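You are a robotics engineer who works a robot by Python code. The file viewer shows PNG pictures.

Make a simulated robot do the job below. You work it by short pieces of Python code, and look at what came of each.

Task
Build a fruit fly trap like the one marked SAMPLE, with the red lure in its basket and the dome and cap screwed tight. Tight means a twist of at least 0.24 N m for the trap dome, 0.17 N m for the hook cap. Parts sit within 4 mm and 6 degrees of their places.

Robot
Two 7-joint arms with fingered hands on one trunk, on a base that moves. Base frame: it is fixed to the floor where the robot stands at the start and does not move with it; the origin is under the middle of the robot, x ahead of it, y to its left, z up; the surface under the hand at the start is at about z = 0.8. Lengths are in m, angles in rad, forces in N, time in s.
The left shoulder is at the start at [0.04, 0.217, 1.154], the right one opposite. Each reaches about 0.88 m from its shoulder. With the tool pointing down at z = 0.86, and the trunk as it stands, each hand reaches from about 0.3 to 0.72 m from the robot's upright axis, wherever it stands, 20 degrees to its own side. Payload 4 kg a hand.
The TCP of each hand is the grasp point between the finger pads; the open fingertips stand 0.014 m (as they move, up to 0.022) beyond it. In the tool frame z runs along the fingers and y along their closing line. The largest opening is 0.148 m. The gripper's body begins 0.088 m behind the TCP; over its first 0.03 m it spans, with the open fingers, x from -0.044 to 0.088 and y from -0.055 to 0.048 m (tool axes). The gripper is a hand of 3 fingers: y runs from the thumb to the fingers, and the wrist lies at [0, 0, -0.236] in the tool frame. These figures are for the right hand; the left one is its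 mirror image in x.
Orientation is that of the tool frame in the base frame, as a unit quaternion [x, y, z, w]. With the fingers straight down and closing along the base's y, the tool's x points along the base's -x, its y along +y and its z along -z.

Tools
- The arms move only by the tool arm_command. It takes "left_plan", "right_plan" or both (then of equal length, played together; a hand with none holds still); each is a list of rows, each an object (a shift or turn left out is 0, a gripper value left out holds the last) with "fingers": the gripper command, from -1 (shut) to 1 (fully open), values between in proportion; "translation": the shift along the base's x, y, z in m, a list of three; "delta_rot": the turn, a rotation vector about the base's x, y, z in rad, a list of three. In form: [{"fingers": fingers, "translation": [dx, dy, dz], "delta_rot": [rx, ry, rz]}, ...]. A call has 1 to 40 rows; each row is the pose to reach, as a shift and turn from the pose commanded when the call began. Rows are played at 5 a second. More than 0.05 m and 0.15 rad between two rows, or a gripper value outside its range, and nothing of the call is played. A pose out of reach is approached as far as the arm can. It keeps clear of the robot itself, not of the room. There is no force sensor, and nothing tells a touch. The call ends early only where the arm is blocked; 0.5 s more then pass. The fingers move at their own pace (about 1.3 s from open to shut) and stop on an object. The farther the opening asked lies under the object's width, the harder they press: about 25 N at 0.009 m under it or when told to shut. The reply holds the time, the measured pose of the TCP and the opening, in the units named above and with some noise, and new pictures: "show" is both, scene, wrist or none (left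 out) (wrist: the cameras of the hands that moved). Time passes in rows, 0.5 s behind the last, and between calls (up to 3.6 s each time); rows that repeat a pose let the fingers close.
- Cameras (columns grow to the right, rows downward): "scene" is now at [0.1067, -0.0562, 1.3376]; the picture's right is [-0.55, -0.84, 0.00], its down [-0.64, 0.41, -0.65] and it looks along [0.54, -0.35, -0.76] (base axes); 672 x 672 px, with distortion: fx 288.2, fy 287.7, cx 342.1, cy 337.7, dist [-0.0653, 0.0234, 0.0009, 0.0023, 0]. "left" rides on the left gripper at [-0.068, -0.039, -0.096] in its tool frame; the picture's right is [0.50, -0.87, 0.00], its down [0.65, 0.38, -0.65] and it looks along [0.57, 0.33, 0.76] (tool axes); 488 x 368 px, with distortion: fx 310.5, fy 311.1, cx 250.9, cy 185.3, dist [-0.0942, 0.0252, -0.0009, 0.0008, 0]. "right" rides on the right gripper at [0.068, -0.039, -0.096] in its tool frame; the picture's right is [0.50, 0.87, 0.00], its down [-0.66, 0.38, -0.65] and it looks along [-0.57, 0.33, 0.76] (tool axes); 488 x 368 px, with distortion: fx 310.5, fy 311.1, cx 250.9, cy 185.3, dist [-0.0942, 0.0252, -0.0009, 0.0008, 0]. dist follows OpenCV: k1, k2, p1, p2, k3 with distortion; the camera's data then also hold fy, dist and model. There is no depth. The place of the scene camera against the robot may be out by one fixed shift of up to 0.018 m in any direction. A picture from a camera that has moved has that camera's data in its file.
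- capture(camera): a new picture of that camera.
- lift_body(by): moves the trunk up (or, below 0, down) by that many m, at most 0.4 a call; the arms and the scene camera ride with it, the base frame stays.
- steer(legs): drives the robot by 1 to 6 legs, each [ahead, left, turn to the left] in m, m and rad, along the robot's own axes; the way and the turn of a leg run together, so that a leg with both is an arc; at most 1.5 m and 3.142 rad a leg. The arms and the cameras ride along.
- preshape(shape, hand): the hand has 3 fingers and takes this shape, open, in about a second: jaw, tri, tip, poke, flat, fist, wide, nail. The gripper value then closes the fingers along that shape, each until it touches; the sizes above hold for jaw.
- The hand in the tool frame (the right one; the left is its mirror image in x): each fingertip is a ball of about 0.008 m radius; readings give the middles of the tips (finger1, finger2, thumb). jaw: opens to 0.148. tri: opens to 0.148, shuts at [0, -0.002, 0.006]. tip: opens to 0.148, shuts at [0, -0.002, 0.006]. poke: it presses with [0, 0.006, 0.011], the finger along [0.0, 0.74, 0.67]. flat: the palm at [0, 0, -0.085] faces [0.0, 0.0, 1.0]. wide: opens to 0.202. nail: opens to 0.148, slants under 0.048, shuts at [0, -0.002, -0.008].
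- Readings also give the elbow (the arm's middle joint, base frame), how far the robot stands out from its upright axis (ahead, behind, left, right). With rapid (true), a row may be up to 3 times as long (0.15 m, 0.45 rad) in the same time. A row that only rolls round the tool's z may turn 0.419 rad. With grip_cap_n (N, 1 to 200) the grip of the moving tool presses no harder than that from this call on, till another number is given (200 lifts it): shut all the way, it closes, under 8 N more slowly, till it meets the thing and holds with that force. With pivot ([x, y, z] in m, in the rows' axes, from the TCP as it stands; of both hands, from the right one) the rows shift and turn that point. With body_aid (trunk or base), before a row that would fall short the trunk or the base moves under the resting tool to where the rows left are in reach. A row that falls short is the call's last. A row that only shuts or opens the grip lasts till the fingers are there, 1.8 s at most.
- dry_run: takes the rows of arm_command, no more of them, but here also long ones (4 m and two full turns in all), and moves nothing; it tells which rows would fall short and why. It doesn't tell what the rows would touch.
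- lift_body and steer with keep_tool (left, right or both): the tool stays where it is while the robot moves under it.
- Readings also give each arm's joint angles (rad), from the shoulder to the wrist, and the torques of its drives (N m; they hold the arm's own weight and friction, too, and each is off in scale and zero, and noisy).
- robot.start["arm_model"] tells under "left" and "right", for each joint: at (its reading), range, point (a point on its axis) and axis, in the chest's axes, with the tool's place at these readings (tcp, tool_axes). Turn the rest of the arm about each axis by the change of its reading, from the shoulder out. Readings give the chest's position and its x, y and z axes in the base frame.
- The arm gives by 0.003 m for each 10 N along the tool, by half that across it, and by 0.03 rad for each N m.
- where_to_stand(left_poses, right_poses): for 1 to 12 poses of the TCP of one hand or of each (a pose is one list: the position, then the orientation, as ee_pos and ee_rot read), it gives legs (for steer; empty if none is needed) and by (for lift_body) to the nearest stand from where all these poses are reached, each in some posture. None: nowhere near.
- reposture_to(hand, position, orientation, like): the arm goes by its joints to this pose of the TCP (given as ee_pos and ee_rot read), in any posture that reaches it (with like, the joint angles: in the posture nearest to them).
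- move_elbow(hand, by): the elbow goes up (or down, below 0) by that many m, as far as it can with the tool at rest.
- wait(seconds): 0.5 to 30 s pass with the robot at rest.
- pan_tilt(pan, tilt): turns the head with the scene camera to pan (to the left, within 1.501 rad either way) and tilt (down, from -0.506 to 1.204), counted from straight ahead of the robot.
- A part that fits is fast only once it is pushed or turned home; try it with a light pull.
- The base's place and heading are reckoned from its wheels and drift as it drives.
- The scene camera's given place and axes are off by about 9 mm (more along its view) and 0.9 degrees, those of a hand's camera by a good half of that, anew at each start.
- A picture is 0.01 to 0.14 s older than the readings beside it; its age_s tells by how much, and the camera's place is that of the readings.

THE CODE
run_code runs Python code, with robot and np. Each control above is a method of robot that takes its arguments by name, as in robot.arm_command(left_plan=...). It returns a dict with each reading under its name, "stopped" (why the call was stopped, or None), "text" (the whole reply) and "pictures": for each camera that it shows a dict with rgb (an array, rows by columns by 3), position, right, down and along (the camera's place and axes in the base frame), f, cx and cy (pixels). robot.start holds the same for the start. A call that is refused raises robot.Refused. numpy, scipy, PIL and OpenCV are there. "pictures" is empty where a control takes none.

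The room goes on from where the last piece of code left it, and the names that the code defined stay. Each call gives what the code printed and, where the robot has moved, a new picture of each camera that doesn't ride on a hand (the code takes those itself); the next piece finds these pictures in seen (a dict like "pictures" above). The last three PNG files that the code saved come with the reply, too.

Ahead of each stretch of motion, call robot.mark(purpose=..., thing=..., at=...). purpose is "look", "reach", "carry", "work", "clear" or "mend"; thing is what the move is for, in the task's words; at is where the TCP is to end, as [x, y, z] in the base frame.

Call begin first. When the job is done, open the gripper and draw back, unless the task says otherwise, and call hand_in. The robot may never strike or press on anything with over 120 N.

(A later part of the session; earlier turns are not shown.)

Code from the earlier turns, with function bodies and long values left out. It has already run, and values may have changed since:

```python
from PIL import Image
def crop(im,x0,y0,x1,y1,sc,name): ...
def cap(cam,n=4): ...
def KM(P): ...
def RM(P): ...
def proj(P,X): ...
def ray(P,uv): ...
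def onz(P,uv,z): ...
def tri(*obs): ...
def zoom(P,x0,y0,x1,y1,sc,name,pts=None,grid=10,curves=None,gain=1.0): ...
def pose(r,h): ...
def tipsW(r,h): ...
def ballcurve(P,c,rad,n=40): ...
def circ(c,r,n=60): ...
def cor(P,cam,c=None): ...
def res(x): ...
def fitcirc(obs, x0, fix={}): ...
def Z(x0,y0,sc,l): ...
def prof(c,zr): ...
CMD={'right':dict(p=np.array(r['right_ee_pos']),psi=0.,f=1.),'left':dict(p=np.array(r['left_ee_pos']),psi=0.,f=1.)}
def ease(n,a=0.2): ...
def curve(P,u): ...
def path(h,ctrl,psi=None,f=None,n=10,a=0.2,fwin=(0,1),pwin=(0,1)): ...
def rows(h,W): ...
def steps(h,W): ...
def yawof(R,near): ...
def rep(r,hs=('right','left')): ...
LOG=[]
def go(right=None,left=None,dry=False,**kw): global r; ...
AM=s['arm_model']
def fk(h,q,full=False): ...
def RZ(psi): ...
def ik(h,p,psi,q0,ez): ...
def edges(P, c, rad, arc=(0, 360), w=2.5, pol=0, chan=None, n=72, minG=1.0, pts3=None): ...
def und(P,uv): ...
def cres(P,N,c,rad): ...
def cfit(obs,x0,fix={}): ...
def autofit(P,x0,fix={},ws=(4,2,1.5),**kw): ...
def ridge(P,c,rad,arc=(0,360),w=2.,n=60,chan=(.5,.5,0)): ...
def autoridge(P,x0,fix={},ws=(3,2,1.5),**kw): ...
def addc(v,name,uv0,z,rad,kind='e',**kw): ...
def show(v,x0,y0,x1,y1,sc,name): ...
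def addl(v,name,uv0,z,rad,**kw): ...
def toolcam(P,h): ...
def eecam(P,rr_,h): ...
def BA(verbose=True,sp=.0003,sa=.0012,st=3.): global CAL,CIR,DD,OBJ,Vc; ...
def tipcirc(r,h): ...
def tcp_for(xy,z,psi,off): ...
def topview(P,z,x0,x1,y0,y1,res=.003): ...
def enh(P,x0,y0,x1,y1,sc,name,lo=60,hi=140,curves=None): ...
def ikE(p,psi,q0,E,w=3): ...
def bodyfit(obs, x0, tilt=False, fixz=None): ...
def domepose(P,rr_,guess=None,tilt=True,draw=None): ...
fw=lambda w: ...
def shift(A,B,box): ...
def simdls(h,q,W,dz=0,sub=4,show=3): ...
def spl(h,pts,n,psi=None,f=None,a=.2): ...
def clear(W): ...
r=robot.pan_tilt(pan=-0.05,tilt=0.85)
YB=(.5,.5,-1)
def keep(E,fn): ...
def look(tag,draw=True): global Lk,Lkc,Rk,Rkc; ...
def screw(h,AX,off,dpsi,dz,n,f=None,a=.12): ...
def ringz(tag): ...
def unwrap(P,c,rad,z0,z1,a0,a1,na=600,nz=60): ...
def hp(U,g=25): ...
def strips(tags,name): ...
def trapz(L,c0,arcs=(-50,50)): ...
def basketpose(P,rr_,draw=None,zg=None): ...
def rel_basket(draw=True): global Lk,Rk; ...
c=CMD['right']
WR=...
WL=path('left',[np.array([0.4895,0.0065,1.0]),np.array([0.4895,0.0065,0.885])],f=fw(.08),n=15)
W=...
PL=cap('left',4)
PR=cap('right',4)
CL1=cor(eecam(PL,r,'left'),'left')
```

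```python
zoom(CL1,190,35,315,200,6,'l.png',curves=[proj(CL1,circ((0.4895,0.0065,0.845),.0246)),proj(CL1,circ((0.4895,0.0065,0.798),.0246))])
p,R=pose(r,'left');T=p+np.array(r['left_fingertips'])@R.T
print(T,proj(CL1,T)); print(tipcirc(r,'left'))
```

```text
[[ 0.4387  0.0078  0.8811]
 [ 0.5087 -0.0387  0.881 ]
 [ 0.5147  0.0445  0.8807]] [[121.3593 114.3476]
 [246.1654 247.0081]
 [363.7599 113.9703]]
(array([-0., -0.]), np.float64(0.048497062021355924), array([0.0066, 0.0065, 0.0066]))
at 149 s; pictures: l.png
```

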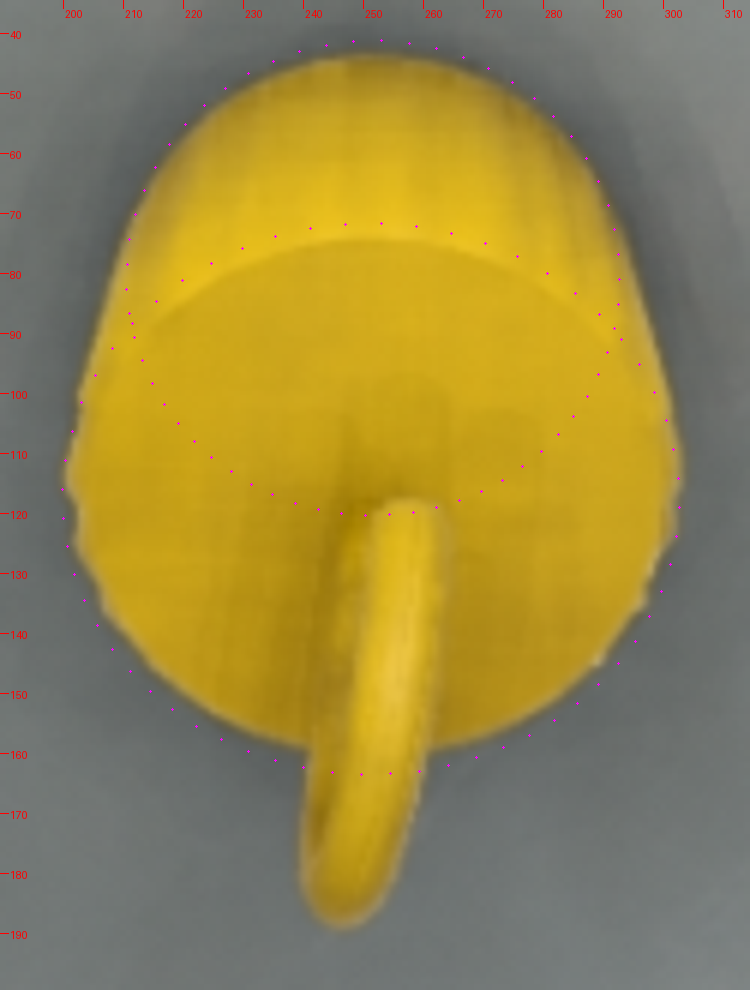

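```python
xt,E,m=autofit(CL1,[0.4895,0.0065,0.845,.0235],{2:0.845},pol=-1,chan=YB,arc=(115,245));print(xt,m)
E2=edges(CL1,xt[:3],xt[3],arc=(-45,45),w=3,pol=1,chan=(1,1,0),minG=.5)
xt,m,n=cfit([(CL1,np.vstack([E,E2]))],xt,{2:0.845});print('top',xt,m,n)
xb,Eb,m=autofit(CL1,[0.4895,0.0065,0.798,.024],{2:0.798},pol=-1,chan=YB,arc=(-75,75));print('bot',xb,m)
p,R=pose(r,'left');print(p)
zoom(CL1,190,35,315,200,6,'l.png',curves=[proj(CL1,circ(xt[:3],xt[3])),proj(CL1,circ(xb[:3],xb[3]))])
print([ (np.round(pose(l[0],'left')[0]-l[1]['left']['p'],4)) for l in LOG[-8:]])
for i in range(4):
    q=robot.capture(camera='left');print(q.get('left_ee_pos'))
```

```text
[0.4894 0.0071 0.845  0.0231] 0.05
top [0.4894 0.007  0.845  0.023 ] 0.05 42
bot [0.4906 0.0045 0.798  0.0255] 0.09
[0.4871 0.0047 0.8875]
[array([-0.0033, -0.0005,  0.0026]), array([-0.0032, -0.0005,  0.0025]), array([-0.0013,  0.0001,  0.0022]), array([-0.0013,  0.0001,  0.0022]), array([-0.0013,  0.0001,  0.0022]), array([-0.0014,  0.    ,  0.0022]), array([-0.0013,  0.0001,  0.0022]), array([-0.0024, -0.0018,  0.0025])]
None
None
None
None
at 149 s; pictures: l.png
```

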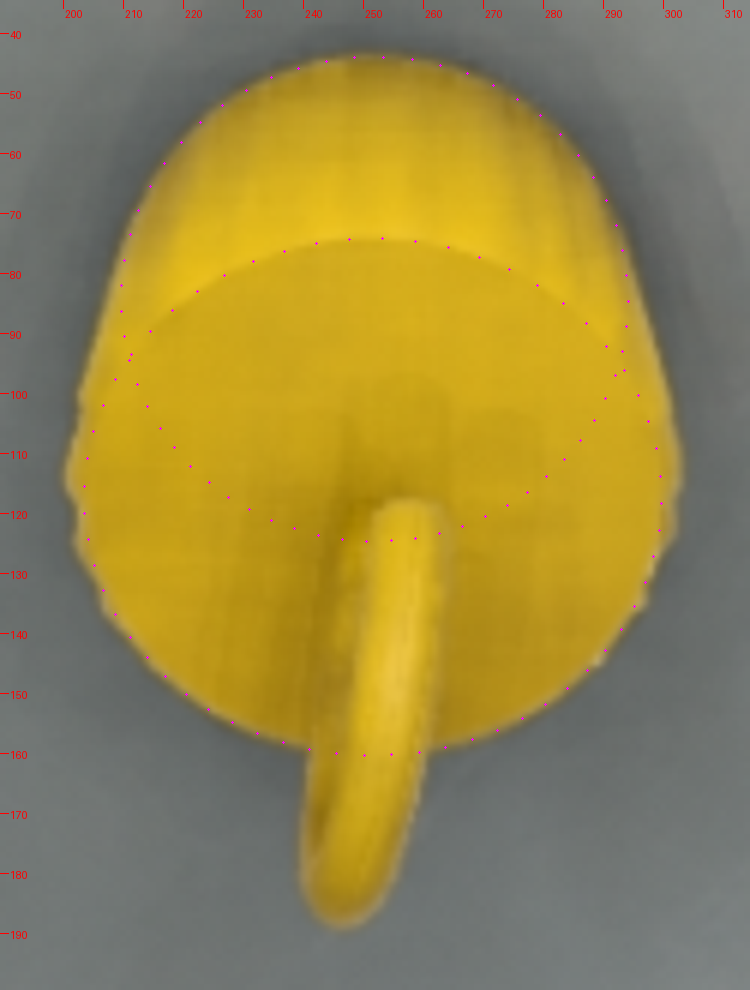

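```python
robot.mark(purpose='reach',thing='hook cap',at=[0.492,0.0077,0.831])
W=path('left',[np.array([0.492,0.0077,0.86]),np.array([0.492,0.0077,0.831])],f=fw(.064),n=6)
go(left=W)
PL=cap('left',3);CL2=cor(eecam(PL,r,'left'),'left')
xt,E,m=autofit(CL2,[0.4898,0.006,0.844,.023],{2:0.844},pol=-1,chan=YB,arc=(125,235));
E2=edges(CL2,[0.4898,0.006,0.844],.023,arc=(-45,45),w=5,pol=1,chan=(1,1,0),minG=.5)
xt,m,n=cfit([(CL2,np.vstack([E,E2]))],xt,{2:0.844});print('top',xt,m,n,pose(r,'left')[0])
zoom(CL2,0,0,488,368,2,'l.png',grid=50,curves=[proj(CL2,circ(xt[:3],xt[3]))])
```

```text
t 150.9 stopped None base [0.0259, -0.2901, 0.001] chest [0.0307, -0.2877, 1.3193]
left p [0.4899 0.0073 0.8331] err mm [-2.1 -0.4  2.1] psi 2.545 err -0.005 z [-0.005  -0.0026 -1.    ] w 0.0647
   q [1.056, 0.833, -1.6, 1.597, -2.342, 1.391, 1.426] tau [14.0, 4.2, 5.77, 0.69, 0.0, -0.05, -0.05] elbow [0.2993, 0.1781, 1.189]
   tips [[-0.0339, 0.0203, 0.006], [0.0341, 0.0193, 0.0069], [-0.0002, -0.0404, 0.0056]]
Traceback (most recent call last):
  File "code91", line 5, in <module>
    xt,E,m=autofit(CL2,[0.4898,0.006,0.844,.023],{2:0.844},pol=-1,chan=YB,arc=(125,235));
           ~~~~~~~^^^^^^^^^^^^^^^^^^^^^^^^^^^^^^^^^^^^^^^^^^^^^^^^^^^^^^^^^^^^^^^^^^^^^^
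  File "code13", line 39, in autofit
    E=edges(P,x[:3],x[3],w=w,**kw);x,m,n=cfit([(P,E)],x,fix)
                                         ~~~~^^^^^^^^^^^^^^^
  File "code13", line 29, in cfit
    idx=[i for i in range(4) if i not in fix];O=[(P,und(P,uv)) for P,uv in obs]
                                                    ~~~^^^^^^
  File "code13", line 21, in und
    n=cv2.undistortPointsIter(np.array(uv,float).reshape(-1,1,2),KM(P),np.array(P['dist'],float),None,None,(3,50,1e-9)).reshape(-1,2);return np.c_[n,np.ones(len(n))]
      ~~~~~~~~~~~~~~~~~~~~~~~^^^^^^^^^^^^^^^^^^^^^^^^^^^^^^^^^^^^^^^^^^^^^^^^^^^^^^^^^^^^^^^^^^^^^^^^^^^^^^^^^^^^^^^^^^
cv2.error: OpenCV(4.12.0) /io/opencv/modules/calib3d/src/undistort.dispatch.cpp:347: error: (-215:Assertion failed) CV_IS_MAT(_src) && CV_IS_MAT(_dst) && (_src->rows == 1 || _src->cols == 1) && (_dst->rows == 1 || _dst->cols == 1) && _src->cols + _src->rows - 1 == _dst->rows + _dst->cols - 1 && (CV_MAT_TYPE(_src->type) == CV_32FC2 || CV_MAT_TYPE(_src->type) == CV_64FC2) && (CV_MAT_TYPE(_dst->type) == CV_32FC2 || CV_MAT_TYPE(_dst->type) == CV_64FC2) in function 'cvUndistortPointsInternal'
at 151 s; pictures: scene
```

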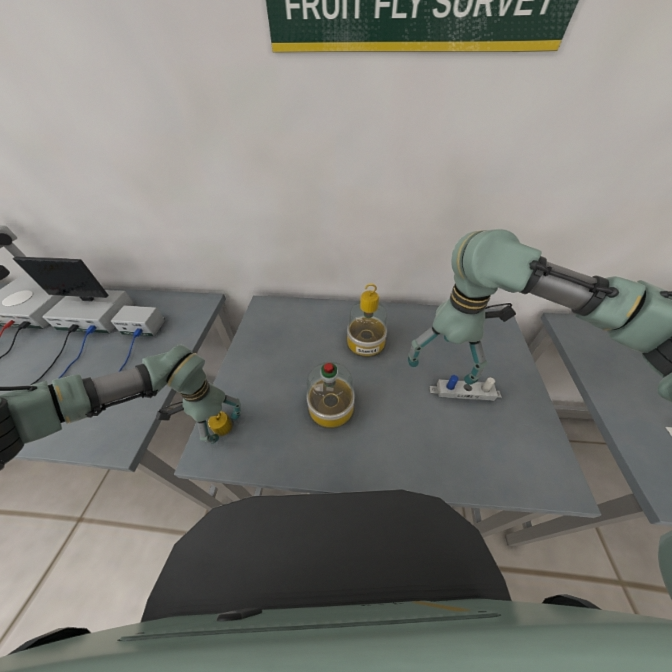

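```python
zoom(CL2,0,0,488,368,2,'l.png',grid=50,curves=[proj(CL2,circ((0.4898,0.006,0.844),.023)),proj(CL2,circ((0.4898,0.006,0.798),.0245))])
```

```text
at 151 s; pictures: l.png
```

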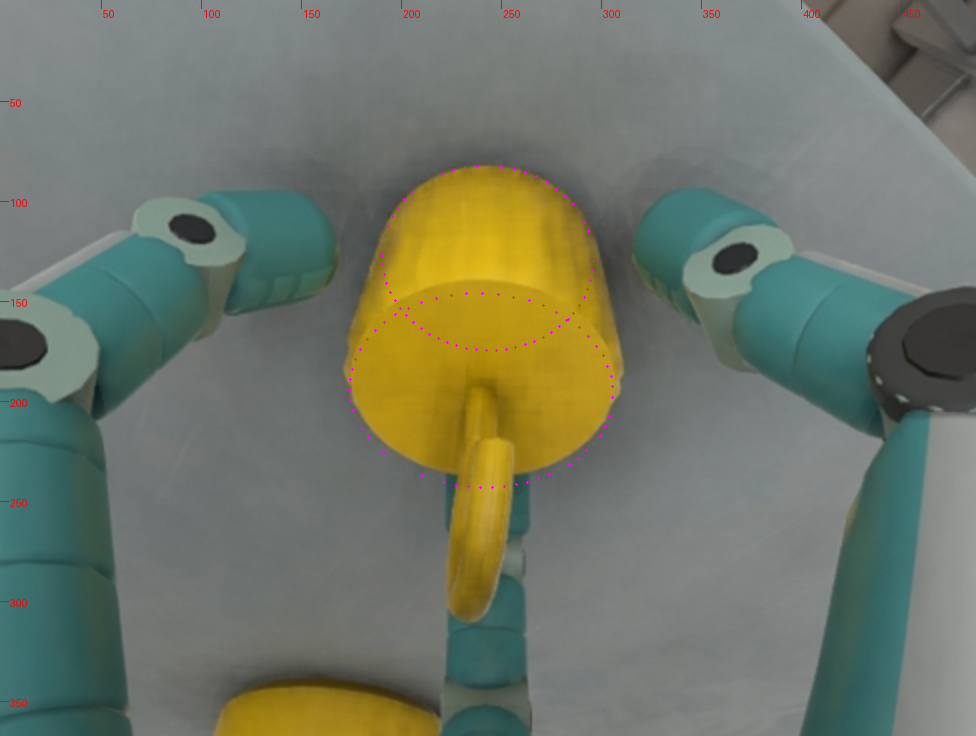

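```python
def topE(C,x):
    Ea=np.vstack([edges(C,x[:3],x[3],arc=a,w=4,pol=-1,chan=YB) for a in ((125,160),(200,235))])
    Eb=edges(C,x[:3],x[3],arc=(-40,40),w=4,pol=1,chan=(1,1,0),minG=.5);return np.vstack([Ea,Eb])
x=np.array([0.4898,0.006,0.8405,.0233])
for it in range(2):
    Ea,Eb=topE(CL1,x),topE(CL2,x)
    x,m,n=cfit([(CL1,Ea),(CL2,Eb)],x);print(x,m,n)
for z in (0.838,0.840,0.842):
    print(z,cfit([(CL2,Eb)],x,{2:z}),cfit([(CL1,Ea)],x,{2:z}))
print(cfit([(CL2,Eb)],x))
zoom(CL2,150,60,340,260,5,'l.png',grid=50,curves=[proj(CL2,circ(x[:3],x[3]))])
print(pose(r,'left')[0])
```

```text
[0.4911 0.0033 0.8376 0.0243] 0.11 58
[0.4911 0.0033 0.8376 0.0243] 0.11 59
0.838 (array([0.4909, 0.0036, 0.838 , 0.0243]), 0.06, 29) (array([0.4911, 0.0035, 0.838 , 0.0242]), 0.05, 30)
0.84 (array([0.4902, 0.0053, 0.84  , 0.0237]), 0.06, 29) (array([0.4906, 0.0045, 0.84  , 0.0239]), 0.05, 30)
0.842 (array([0.4895, 0.007 , 0.842 , 0.0231]), 0.06, 29) (array([0.4902, 0.0055, 0.842 , 0.0235]), 0.05, 30)
(array([ 0.4962, -0.0091,  0.8228,  0.0286]), 0.06, 29)
[0.4899 0.0073 0.8331]
at 151 s; pictures: l.png
```

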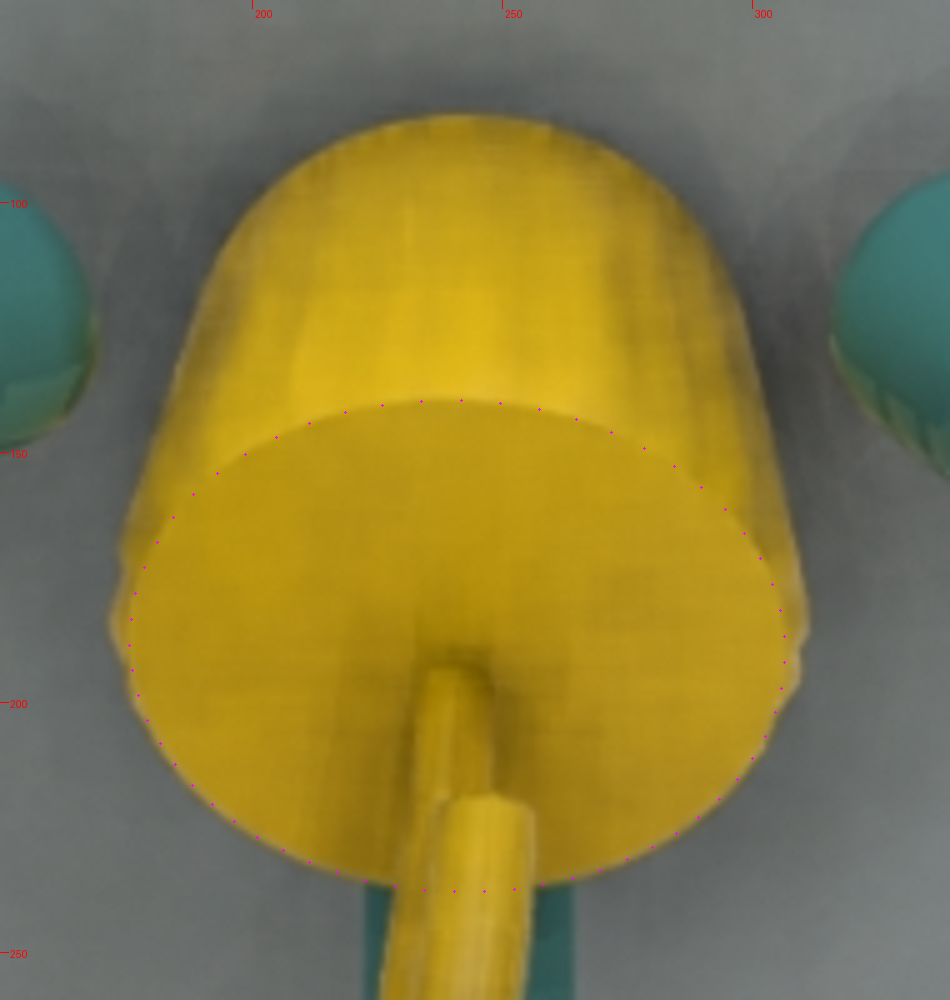

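```python
robot.mark(purpose='reach',thing='hook cap',at=[0.4927,0.0050,0.827])
p1=np.array([0.4927,0.0050,0.827]);c=CMD['left']
W=[((c['p']+p1)/2,c['psi'],fw(.061)),(p1,c['psi'],fw(.057)),(p1,c['psi'],fw(.051)),(p1,c['psi'],fw(.045)),(p1,c['psi'],fw(.040)),(p1,c['psi'],fw(.040))]
go(left=W,grip_cap_n=10)
print(tipcirc(r,'left'))
PL=cap('left',3);CL3=cor(eecam(PL,r,'left'),'left');r_g=r
zoom(CL3,0,0,488,368,2,'l.png',grid=50)
```

```text
t 152.9 stopped None base [0.0259, -0.2901, 0.001] chest [0.0307, -0.2877, 1.3193]
left p [0.4899 0.0042 0.8292] err mm [-2.8 -0.8  2.2] psi 2.545 err -0.005 z [-0.005  -0.0026 -1.    ] w 0.0472
   q [1.051, 0.824, -1.6, 1.587, -2.344, 1.388, 1.428] tau [14.56, 4.53, 5.83, 0.96, 0.03, 0.06, 0.0] elbow [0.3029, 0.1749, 1.1849]
   tips [[-0.0272, 0.0154, 0.0054], [0.026, 0.0153, 0.005], [-0.0001, -0.031, 0.0059]]
(array([-0.0006, -0.0002]), np.float64(0.03080935445514583), array([0.0054, 0.005 , 0.0059]))
at 153 s; pictures: scene, l.png
```

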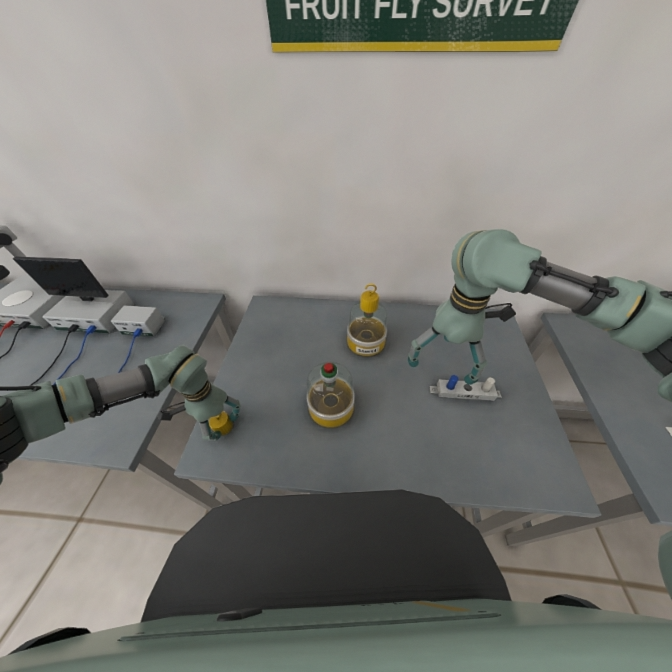

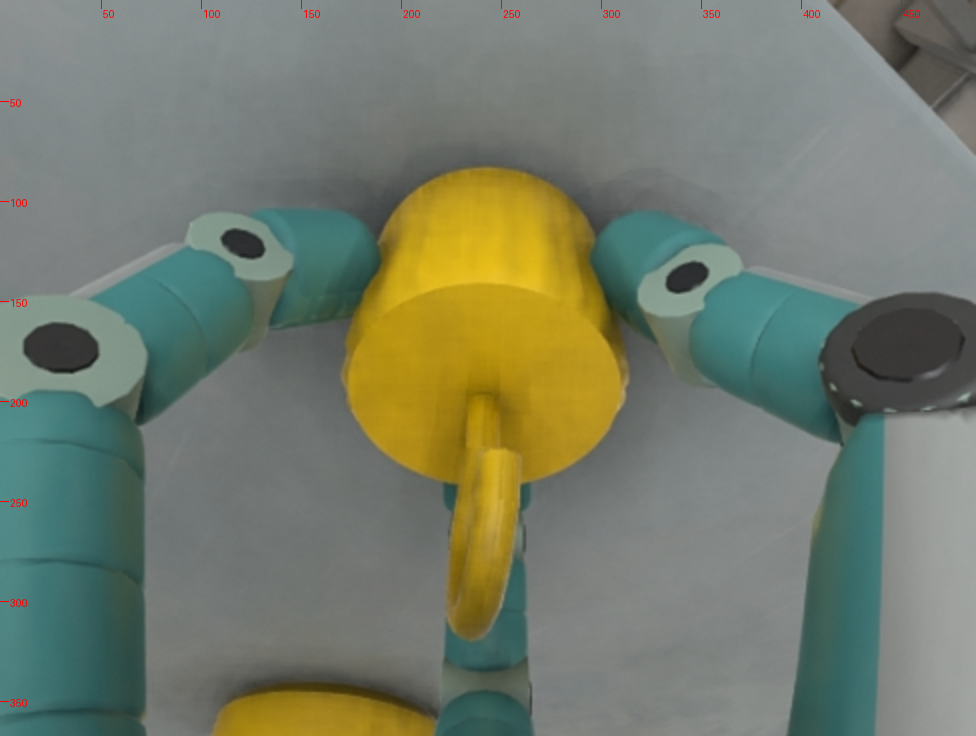

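```python
print(AM['left']['range'])
ch0=np.array(robot.start['chest position']);print(ch0,r['chest position'],robot.start['robot x, y, heading'])
print([l for l in r['text'].split('\n') if 'allow' in l])
```

```text
[[-1.15192, 2.96706], [-0.40143, 2.56563], [-2.56563, 2.56563], [0.03491, 2.51327], [-2.86234, 2.86234], [-2.86234, 2.86234], [-3.00197, 3.00197]]
[ 0.0051 -0.0007  1.1531] [0.0307, -0.2877, 1.3193] [-0.0033, -0.0036, 0.002]
["left joints allow a turn about the tool's z of: [4.712, -1.92]"]
at 153 s; pictures: none, as the robot has not moved
```

```python
WC=path('left',[np.array([0.4927,0.005,1.0]),np.array([0.50,-0.02,1.075]),np.array([0.53,-0.20,1.07]),np.array([0.537,-0.2885,1.05])],psi=3.7,n=20,a=.2,pwin=(.1,1))
qs=simdls('left',r['left_joint angles'],WC,show=2)
go(left=WC,dry=True)
for ps in (3.9,4.0,4.1,4.2):
    W=path('left',[np.array([0.4927,0.005,1.0]),np.array([0.50,-0.02,1.075]),np.array([0.53,-0.20,1.07]),np.array([0.537,-0.2885,1.05])],psi=ps,n=20,a=.2,pwin=(.1,1))
    print(ps);go(left=W,dry=True)
```

```text
[0.49 0.   0.85] 2.55 [ 1.09  0.83 -1.6   1.62 -2.34  1.43  1.43] [0.3  0.18 1.19]
[0.49 0.   0.9 ] 2.58 [ 1.19  0.88 -1.6   1.73 -2.33  1.55  1.46] [0.31 0.19 1.22]
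[ 0.5  -0.01  0.96] 2.74 [ 1.29  0.88 -1.56  1.81 -2.31  1.7   1.6 ] [0.31 0.19 1.25]
[ 0.5  -0.04  1.01] 2.9 [ 1.37  0.84 -1.52  1.85 -2.31  1.83  1.77] [0.33 0.18 1.27]
[ 0.51 -0.07  1.04] 3.06 [ 1.41  0.75 -1.49  1.84 -2.31  1.92  1.96] [0.35 0.16 1.28]
[ 0.52 -0.12  1.05] 3.22 [ 1.43  0.63 -1.46  1.8  -2.34  1.99  2.16] [0.38 0.12 1.28]
[ 0.52 -0.18  1.06] 3.38 [ 1.43  0.48 -1.43  1.72 -2.38  2.04  2.35] [0.4  0.07 1.27]
[ 0.53 -0.24  1.06] 3.54 [ 1.41  0.32 -1.41  1.6  -2.42  2.07  2.53] [0.42 0.02 1.27]
[ 0.54 -0.28  1.05] 3.66 [ 1.39  0.21 -1.4   1.51 -2.46  2.08  2.65] [ 0.43 -0.02  1.26]
[ 0.54 -0.29  1.05] 3.7 [ 1.39  0.18 -1.4   1.47 -2.48  2.09  2.69] [ 0.43 -0.03  1.26]
left (np.float64(0.032545848602185797), np.float64(0.0798611111111116))
every row is in reach
left fingertips at the last pose, as now bent (base frame): [[0.52, -0.316, 1.047], [0.565, -0.288, 1.047], [0.519, -0.263, 1.046]]
3.9
left (np.float64(0.032545848602185797), np.float64(0.09375))
every row is in reach
left fingertips at the last pose, as now bent (base frame): [[0.526, -0.318, 1.047], [0.564, -0.282, 1.047], [0.514, -0.266, 1.046]]
4.0
left (np.float64(0.032545848602185797), np.float64(0.10069444444444464))
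every row is in reach
left fingertips at the last pose, as now bent (base frame): [[0.529, -0.319, 1.047], [0.564, -0.279, 1.047], [0.512, -0.269, 1.046]]
4.1
left (np.float64(0.032545848602185797), np.float64(0.10763888888888928))
every row is in reach
left fingertips at the last pose, as now bent (base frame): [[0.532, -0.32, 1.047], [0.562, -0.276, 1.047], [0.51, -0.271, 1.046]]
4.2
left (np.float64(0.032545848602185797), np.float64(0.11458333333333348))
every row is in reach
left fingertips at the last pose, as now bent (base frame): [[0.535, -0.32, 1.047], [0.561, -0.274, 1.047], [0.508, -0.274, 1.046]]
at 153 s; pictures: scene
```

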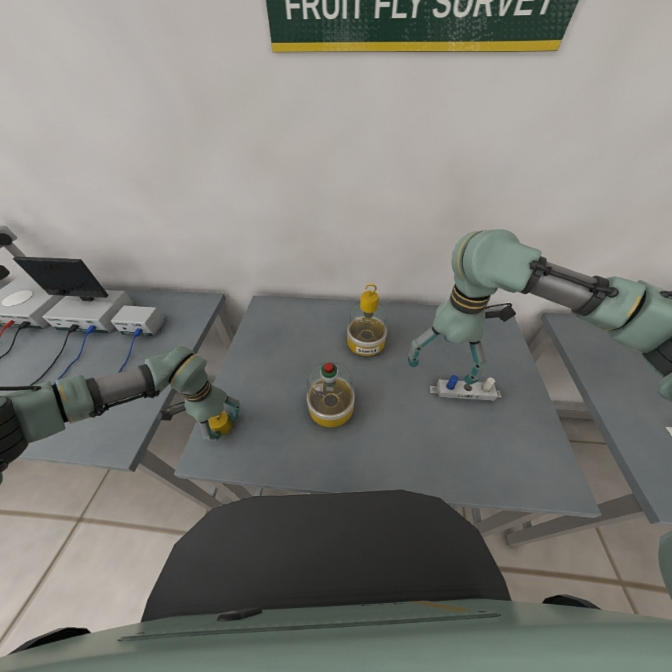

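```python
robot.mark(purpose='carry',thing='hook cap',at=[0.537,-0.2885,1.05])
W=path('left',[np.array([0.4927,0.005,0.84]),np.array([0.4927,0.005,0.865])],n=4)
go(left=W,grip_cap_n=10)
PL=cap('left',3);CL4=cor(eecam(PL,r,'left'),'left')
print(shift(CL3,CL4,(200,130,285,330)))
zoom(CL4,0,0,488,368,2,'l.png',grid=50)
```

```text
t 154.2 stopped None base [0.0259, -0.2901, 0.001] chest [0.0306, -0.2877, 1.3193]
left p [0.4908 0.0053 0.8685] err mm [-1.9  0.3  3.5] psi 2.545 err -0.005 z [-0.005  -0.0026 -1.    ] w 0.0472
   q [1.119, 0.866, -1.597, 1.677, -2.339, 1.468, 1.428] tau [15.02, 4.11, 6.19, 0.76, 0.04, 0.11, -0.03] elbow [0.3005, 0.1886, 1.2054]
   tips [[-0.0272, 0.0154, 0.0054], [0.026, 0.0153, 0.005], [-0.0001, -0.031, 0.0059]]
[ 0.11 -0.41]
at 154 s; pictures: scene, l.png
```

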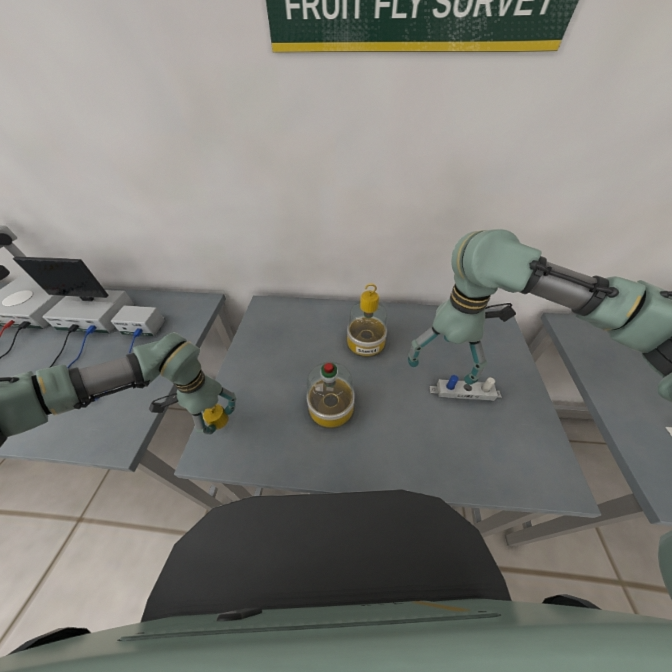

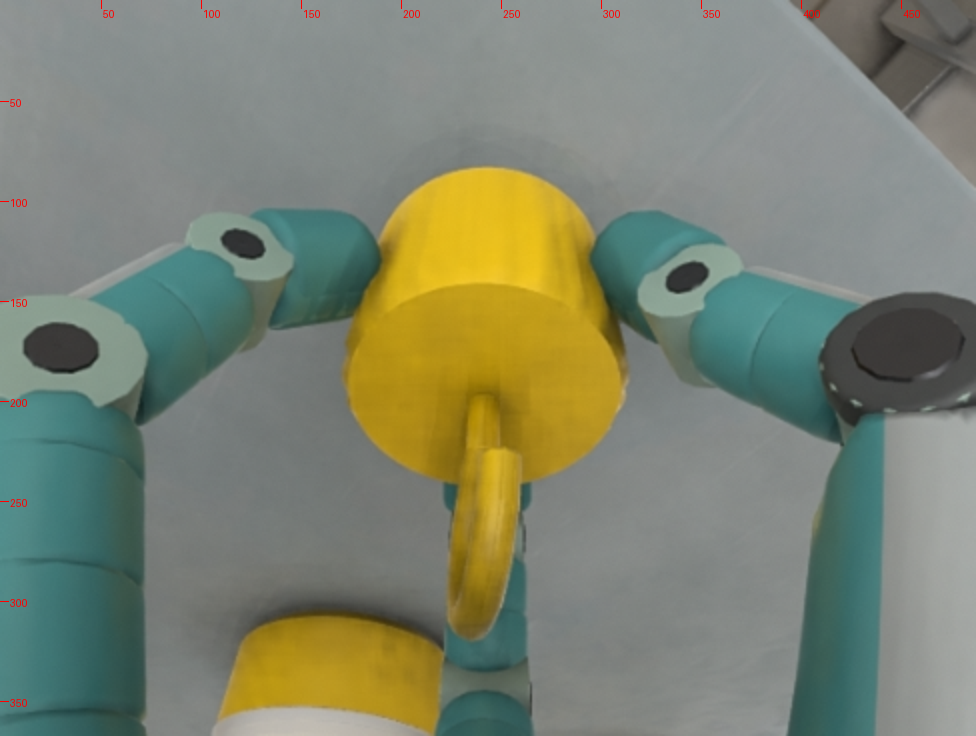

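```python
WC=path('left',[np.array([0.4927,0.0,1.0]),np.array([0.505,-0.05,1.075]),np.array([0.535,-0.26,1.075]),np.array([0.537,-0.2885,1.036])],psi=3.85,n=19,a=.22,pwin=(.05,1))
print(np.round([w[0] for w in WC[-8:]],3),steps('left',WC))
go(left=WC,grip_cap_n=10)
PL=cap('left',4);PR=cap('right',4);PS=cap('scene',3)
CL5=cor(eecam(PL,r,'left'),'left');CR5=cor(eecam(PR,r,'right'),'right');CS5=cor(PS,'scene')
print(shift(CL4,CL5,(200,130,285,230)))
zoom(CL5,0,0,488,368,2,'l.png',grid=50)
zoom(CR5,130,220,260,368,6,'r.png')
print([l for l in r['text'].split('\n') if 'allow' in l])
```

```text
[[ 0.522 -0.175  1.057]
 [ 0.526 -0.205  1.058]
 [ 0.53  -0.234  1.057]
 [ 0.534 -0.258  1.052]
 [ 0.536 -0.275  1.046]
 [ 0.537 -0.284  1.041]
 [ 0.537 -0.288  1.037]
 [ 0.537 -0.288  1.036]] (np.float64(0.031042399489778195), np.float64(0.0922878347854148))
t 159.2 stopped None base [0.0259, -0.2901, 0.001] chest [0.03, -0.2888, 1.3219]
left p [ 0.5343 -0.2885  1.0372] err mm [-2.7  0.   1.2] psi 3.848 err -0.002 z [-0.0033  0.0031 -1.    ] w 0.0484
   q [1.351, 0.194, -1.386, 1.508, -2.513, 2.094, 2.847] tau [18.59, -0.88, 6.16, 0.46, 0.02, 0.01, -0.05] elbow [0.4211, -0.0306, 1.2495]
   tips [[-0.0272, 0.0154, 0.0054], [0.026, 0.0153, 0.005], [-0.0003, -0.0308, 0.0054]]
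[-0.09 13.41]
["left joints allow a turn about the tool's z of: [6.109, -0.349]"]
at 159 s; pictures: scene, l.png, r.png
```

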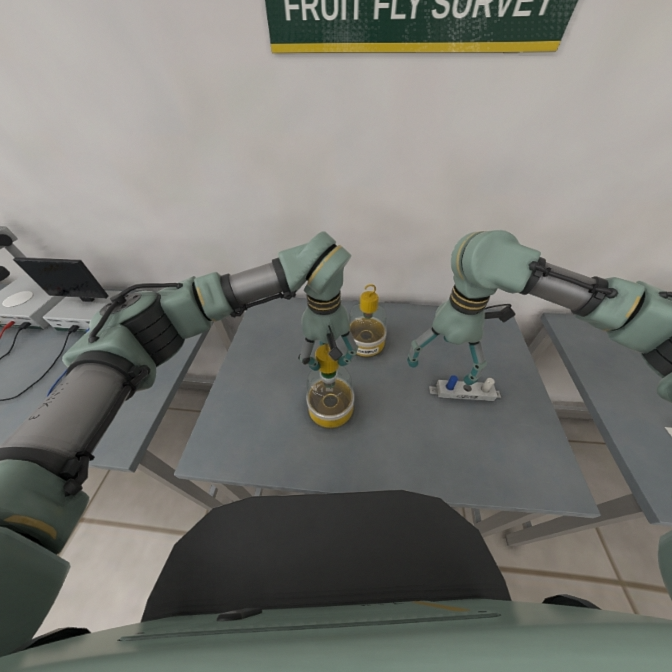

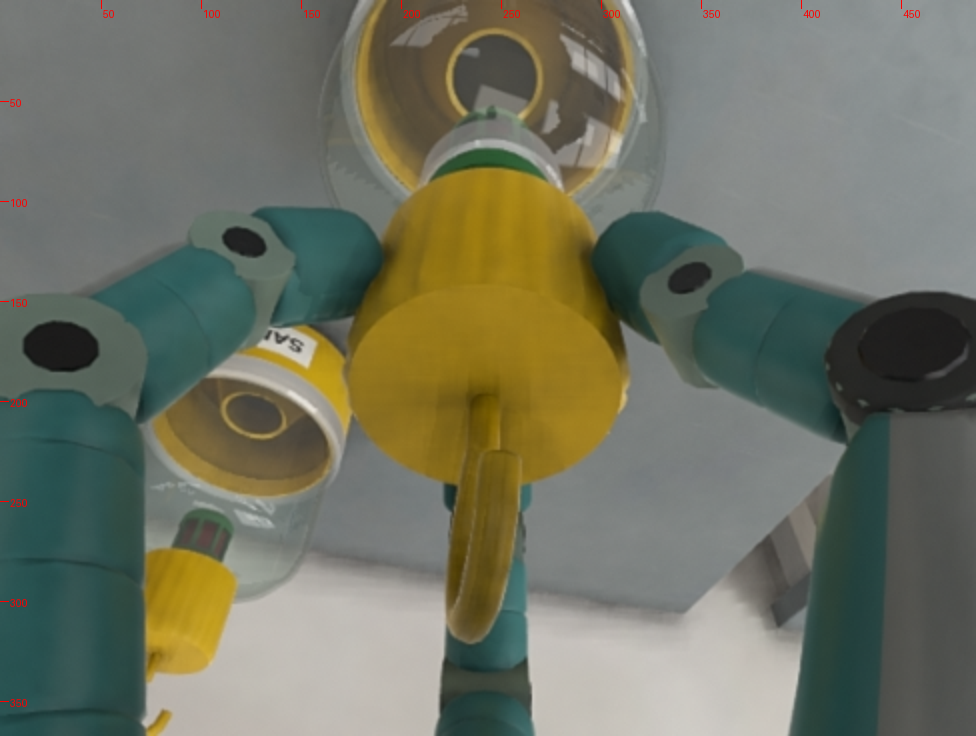

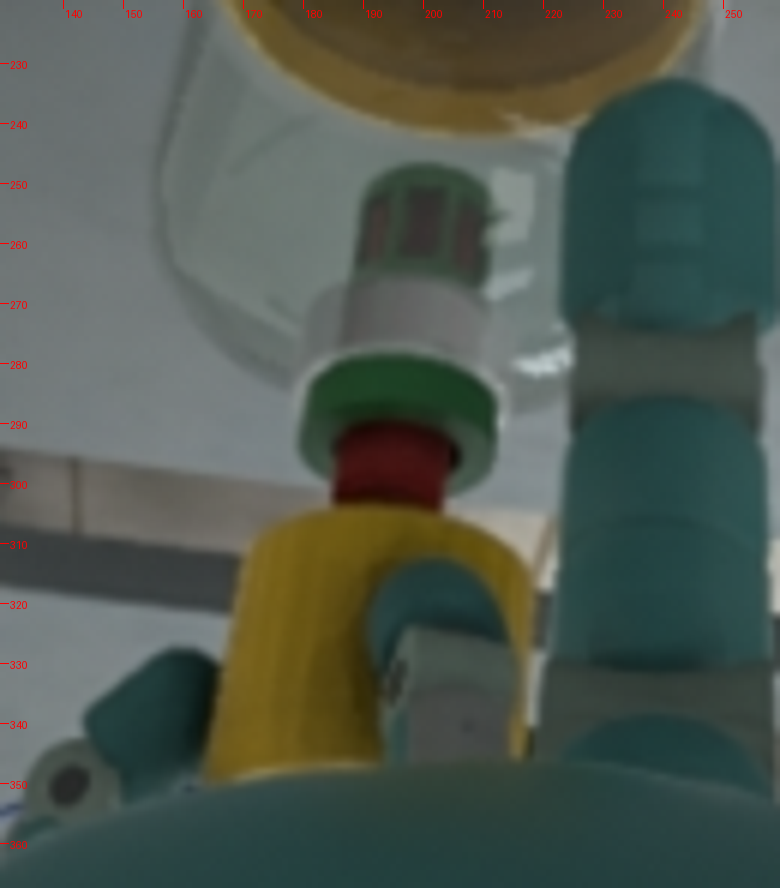

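```python
p,R=pose(r,'left');pg,Rg=pose(r_g,'left')
# cap rim at the grip (on the table, z .798)
xb0,Eb0,m=autofit(CL3,[0.490,0.0045,0.798,.025],{2:0.798,3:.025},pol=-1,chan=YB,arc=(-60,60));print('rim at grip',xb0,m,'tool',Rg.T@(xb0[:3]-pg))
xb0,Eb0,m=autofit(CL3,[0.490,0.0045,0.798,.025],{2:0.798},pol=-1,chan=YB,arc=(-60,60));print('rim at grip',xb0,m,'tool',Rg.T@(xb0[:3]-pg))
xt0,m,n=cfit([(CL3,topE(CL3,np.array([.490,.0045,.8395,.024])))],[.490,.0045,.8395,.024],{2:.8395});print('top at grip',xt0,m,n,'tool',Rg.T@(xt0[:3]-pg))
zb=p[2]-(pg[2]-0.798)
xb,Eb,m=autofit(CL5,[p[0],p[1],zb,.025],{2:zb,3:.025},pol=-1,chan=(1,0,-1),arc=(-60,60));print('rim now',xb,m,'tool',R.T@(xb[:3]-p))
zt=zb+.0415
xt,m,n=cfit([(CL5,topE(CL5,np.array([p[0],p[1],zt,.024])))],[p[0],p[1],zt,.024],{2:zt});print('top now',xt,m,n,'tool',R.T@(xt[:3]-p))
# flange lower edge (near arc) in left view
xf,Ef,m=autofit(CL5,[.535,-.2888,.971,.0183],{2:.971,3:.0183},pol=-1,chan=(-1,1,0),arc=(-50,50));print('flange L',xf,m)
xfr,Efr,m=autofit(CR5,[.535,-.2888,.971,.0183],{2:.971,3:.0183},pol=-1,chan=(-1,1,0),arc=(-80,80));print('flange R',xfr,m)
xbr,Ebr,m=autofit(CR5,[.535,-.2888,zb,.025],{2:zb,3:.025},pol=-1,chan=YB,arc=(-80,80));print('rim R',xbr,m)
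print(cfit([(CL5,Ef),(CR5,Efr)],xf), cfit([(CL5,Eb),(CR5,Ebr)],xb))
zoom(CL5,180,40,310,150,7,'l.png',curves=[proj(CL5,circ(xb[:3],xb[3])),proj(CL5,circ(xf[:3],xf[3])),proj(CL5,circ(xf[:3],.0207))],gain=1.2)
zoom(CR5,150,240,240,350,8,'r.png',curves=[proj(CR5,circ(xbr[:3],xbr[3])),proj(CR5,circ(xfr[:3],xfr[3]))],gain=1.6)
```

```text
rim at grip [0.4898 0.0037 0.798  0.025 ] 0.11 tool [0.0003 0.0003 0.0312]
rim at grip [0.4899 0.0034 0.798  0.0252] 0.01 tool [0.0005 0.0005 0.0312]
top at grip [0.49   0.0036 0.8395 0.0239] 0.11 28 tool [ 0.0004  0.0005 -0.0103]
rim now [ 0.5346 -0.2882  1.006   0.025 ] 0.11 tool [0.0005 0.0001 0.0312]
top now [ 0.5344 -0.2884  1.0475  0.0245] 0.24 24 tool [ 0.0002 -0.0001 -0.0103]
flange L [ 0.537  -0.2885  0.971   0.0183] 0.1
flange R [ 0.5357 -0.287   0.971   0.0183] 0.2
rim R [ 0.5338 -0.2893  1.006   0.025 ] 0.2
(array([ 0.5356, -0.2887,  0.9712,  0.0171]), 0.2, 52) (array([ 0.5343, -0.2882,  1.005 ,  0.0244]), 0.27, 56)
at 159 s; pictures: l.png, r.png
```

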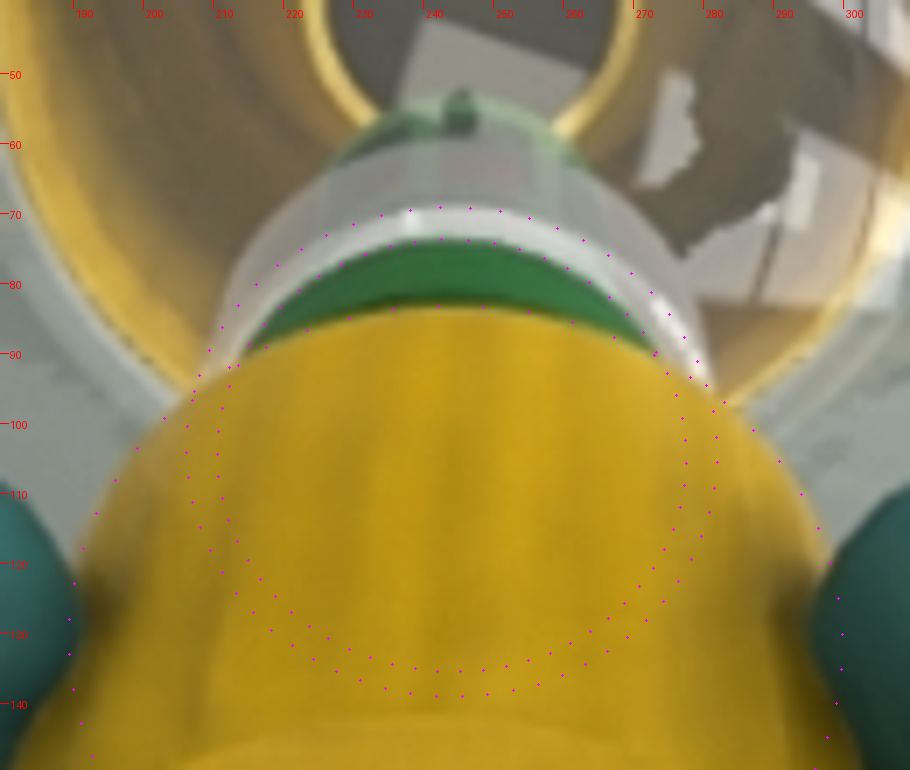

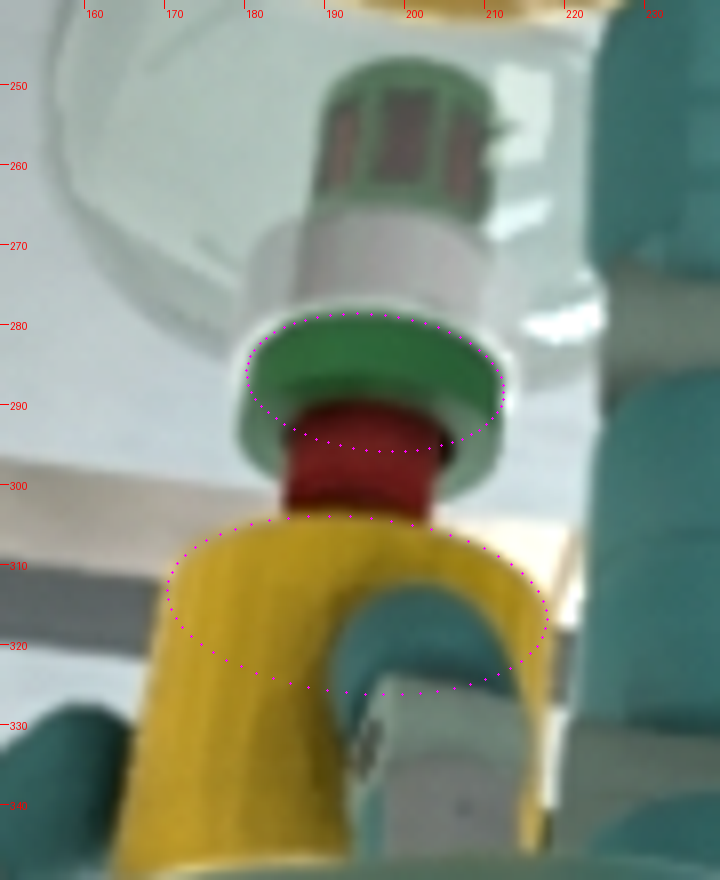

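```python
robot.mark(purpose='carry',thing='hook cap',at=[0.5386,-0.289,0.99])
W=path('left',[np.array([0.5386,-0.289,1.03]),np.array([0.5386,-0.289,1.02]),np.array([0.5386,-0.289,1.005])],n=7)
go(left=W,grip_cap_n=10)
PL=cap('left',4);PR=cap('right',4);PS=cap('scene',3)
CL6=cor(eecam(PL,r,'left'),'left');CR6=cor(eecam(PR,r,'right'),'right');CS6=cor(PS,'scene')
p,R=pose(r,'left');zb=p[2]-.0312
xb,Eb,m=autofit(CL6,[p[0],p[1],zb,.025],{2:zb,3:.025},pol=-1,chan=(1,0,-1),arc=(-60,60));print('rim now',xb,m,'tool',R.T@(xb[:3]-p))
xbr,Ebr,m=autofit(CR6,[.535,-.2888,zb,.025],{2:zb,3:.025},pol=-1,chan=YB,arc=(-80,80));print('rim R',xbr,m)
zoom(CL6,160,20,330,150,6,'l.png',gain=1.2)
zoom(CR6,150,230,240,340,8,'r.png',curves=[proj(CR6,circ(xbr[:3],xbr[3])),proj(CR6,circ(xfr[:3],.0207))],gain=1.6)
print(shift(CR5,CR6,(165,160,255,240)))
```

```text
t 161.0 stopped None base [0.0259, -0.2901, 0.001] chest [0.03, -0.2889, 1.3219]
left p [ 0.5376 -0.2888  1.0075] err mm [-1.   0.2  2.5] psi 3.848 err -0.002 z [-0.0033  0.0031 -1.    ] w 0.0484
   q [1.299, 0.187, -1.398, 1.478, -2.539, 2.044, 2.848] tau [18.08, -1.1, 6.19, 1.15, -0.14, -0.05, -0.04] elbow [0.4173, -0.0325, 1.2285]
   tips [[-0.0272, 0.0154, 0.0054], [0.026, 0.0153, 0.005], [-0.0003, -0.0308, 0.0054]]
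rim now [ 0.538  -0.2883  0.9763  0.025 ] 0.1 tool [0.0006 0.     0.0312]
rim R [ 0.5358 -0.2901  0.9763  0.025 ] 0.09
[-0.    0.01]
at 161 s; pictures: scene, l.png, r.png
```

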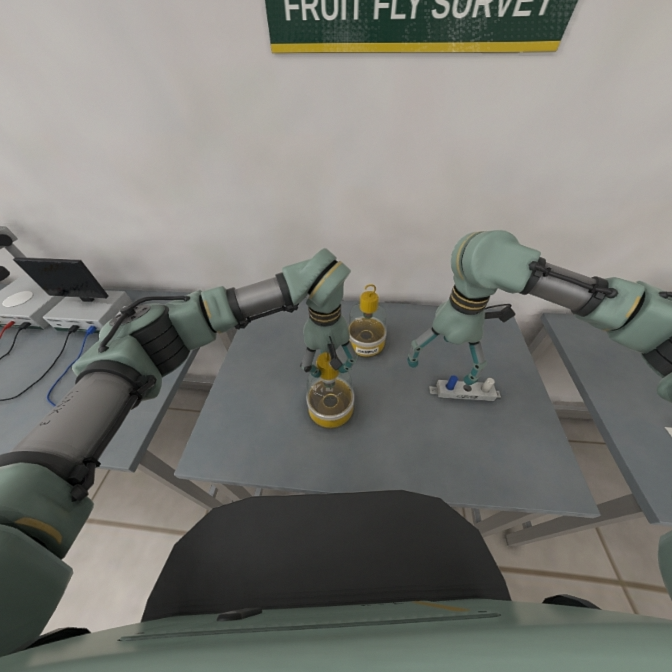

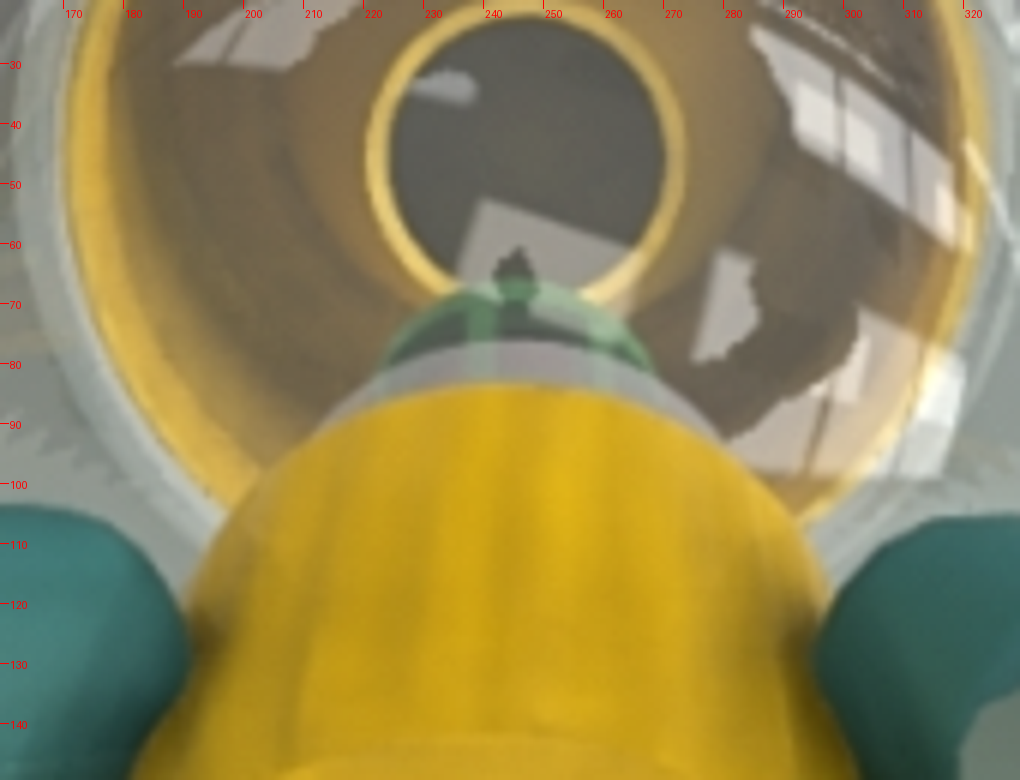

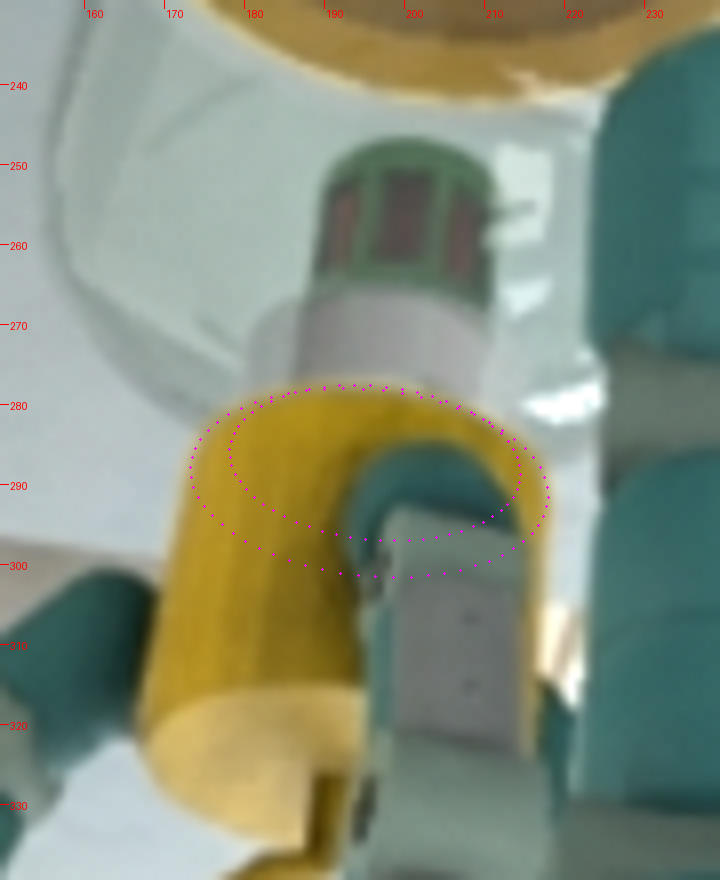

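```python
W=path('left',[np.array([0.5384,-0.2888,0.996]),np.array([0.5384,-0.2888,0.987])],n=6)
go(left=W,grip_cap_n=12)
def look(tag=None,save=True):
    global PL,PR,CLn,CRn
    PL=cap('left',3);PR=cap('right',4)
    CLn=cor(eecam(PL,r,'left'),'left');CRn=dict(CR6);CRn['rgb']=PR['rgb']
    if save:
        zoom(CLn,0,0,488,368,2,'l.png',grid=50)
        zoom(CRn,140,140,270,350,5,'r.png',gain=1.6)
    print('trap shift in R',shift(CR6,CRn,(165,160,255,240)))
look()
p,R=pose(r,'left');zb=p[2]-.0312
xb,Eb,m=autofit(CLn,[p[0],p[1],zb,.025],{2:zb,3:.025},pol=-1,chan=(1,0,-1),arc=(-60,60));print('rim now',xb,m,'tool',R.T@(xb[:3]-p))
xbr,Ebr,m=autofit(CRn,[.5358,-.287,zb,.025],{1:-.287,3:.025},pol=-1,chan=YB,arc=(-80,80));print('rim R',xbr,m)
print(autofit(CR6,[.5358,-.287,.975,.025],{1:-.287,3:.025},pol=-1,chan=YB,arc=(-80,80))[0])
CL7,CR7=CLn,CRn
```

```text
t 162.3 stopped None base [0.0259, -0.29, 0.001] chest [0.0293, -0.2886, 1.3223]
left p [ 0.5364 -0.2895  0.9948] err mm [-2.  -0.7  7.8] psi 3.848 err -0.002 z [ 0.0019  0.0007 -1.    ] w 0.0488
   q [1.274, 0.185, -1.401, 1.464, -2.55, 2.019, 2.852] tau [14.09, -0.9, 3.12, 0.19, -0.04, -0.36, 0.01] elbow [0.4144, -0.036, 1.2237]
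   tips [[-0.0257, 0.015, 0.0048], [0.027, 0.0138, 0.0043], [-0.0003, -0.0308, 0.0054]]
trap shift in R [ 0.2 -0.3]
rim now [ 0.5373 -0.2886  0.9636  0.025 ] 0.19 tool [ 0.0012 -0.0001  0.0312]
rim R [ 0.5361 -0.287   0.9619  0.025 ] 0.1
[ 0.5361 -0.287   0.9743  0.025 ]
at 162 s; pictures: scene, l.png, r.png
```

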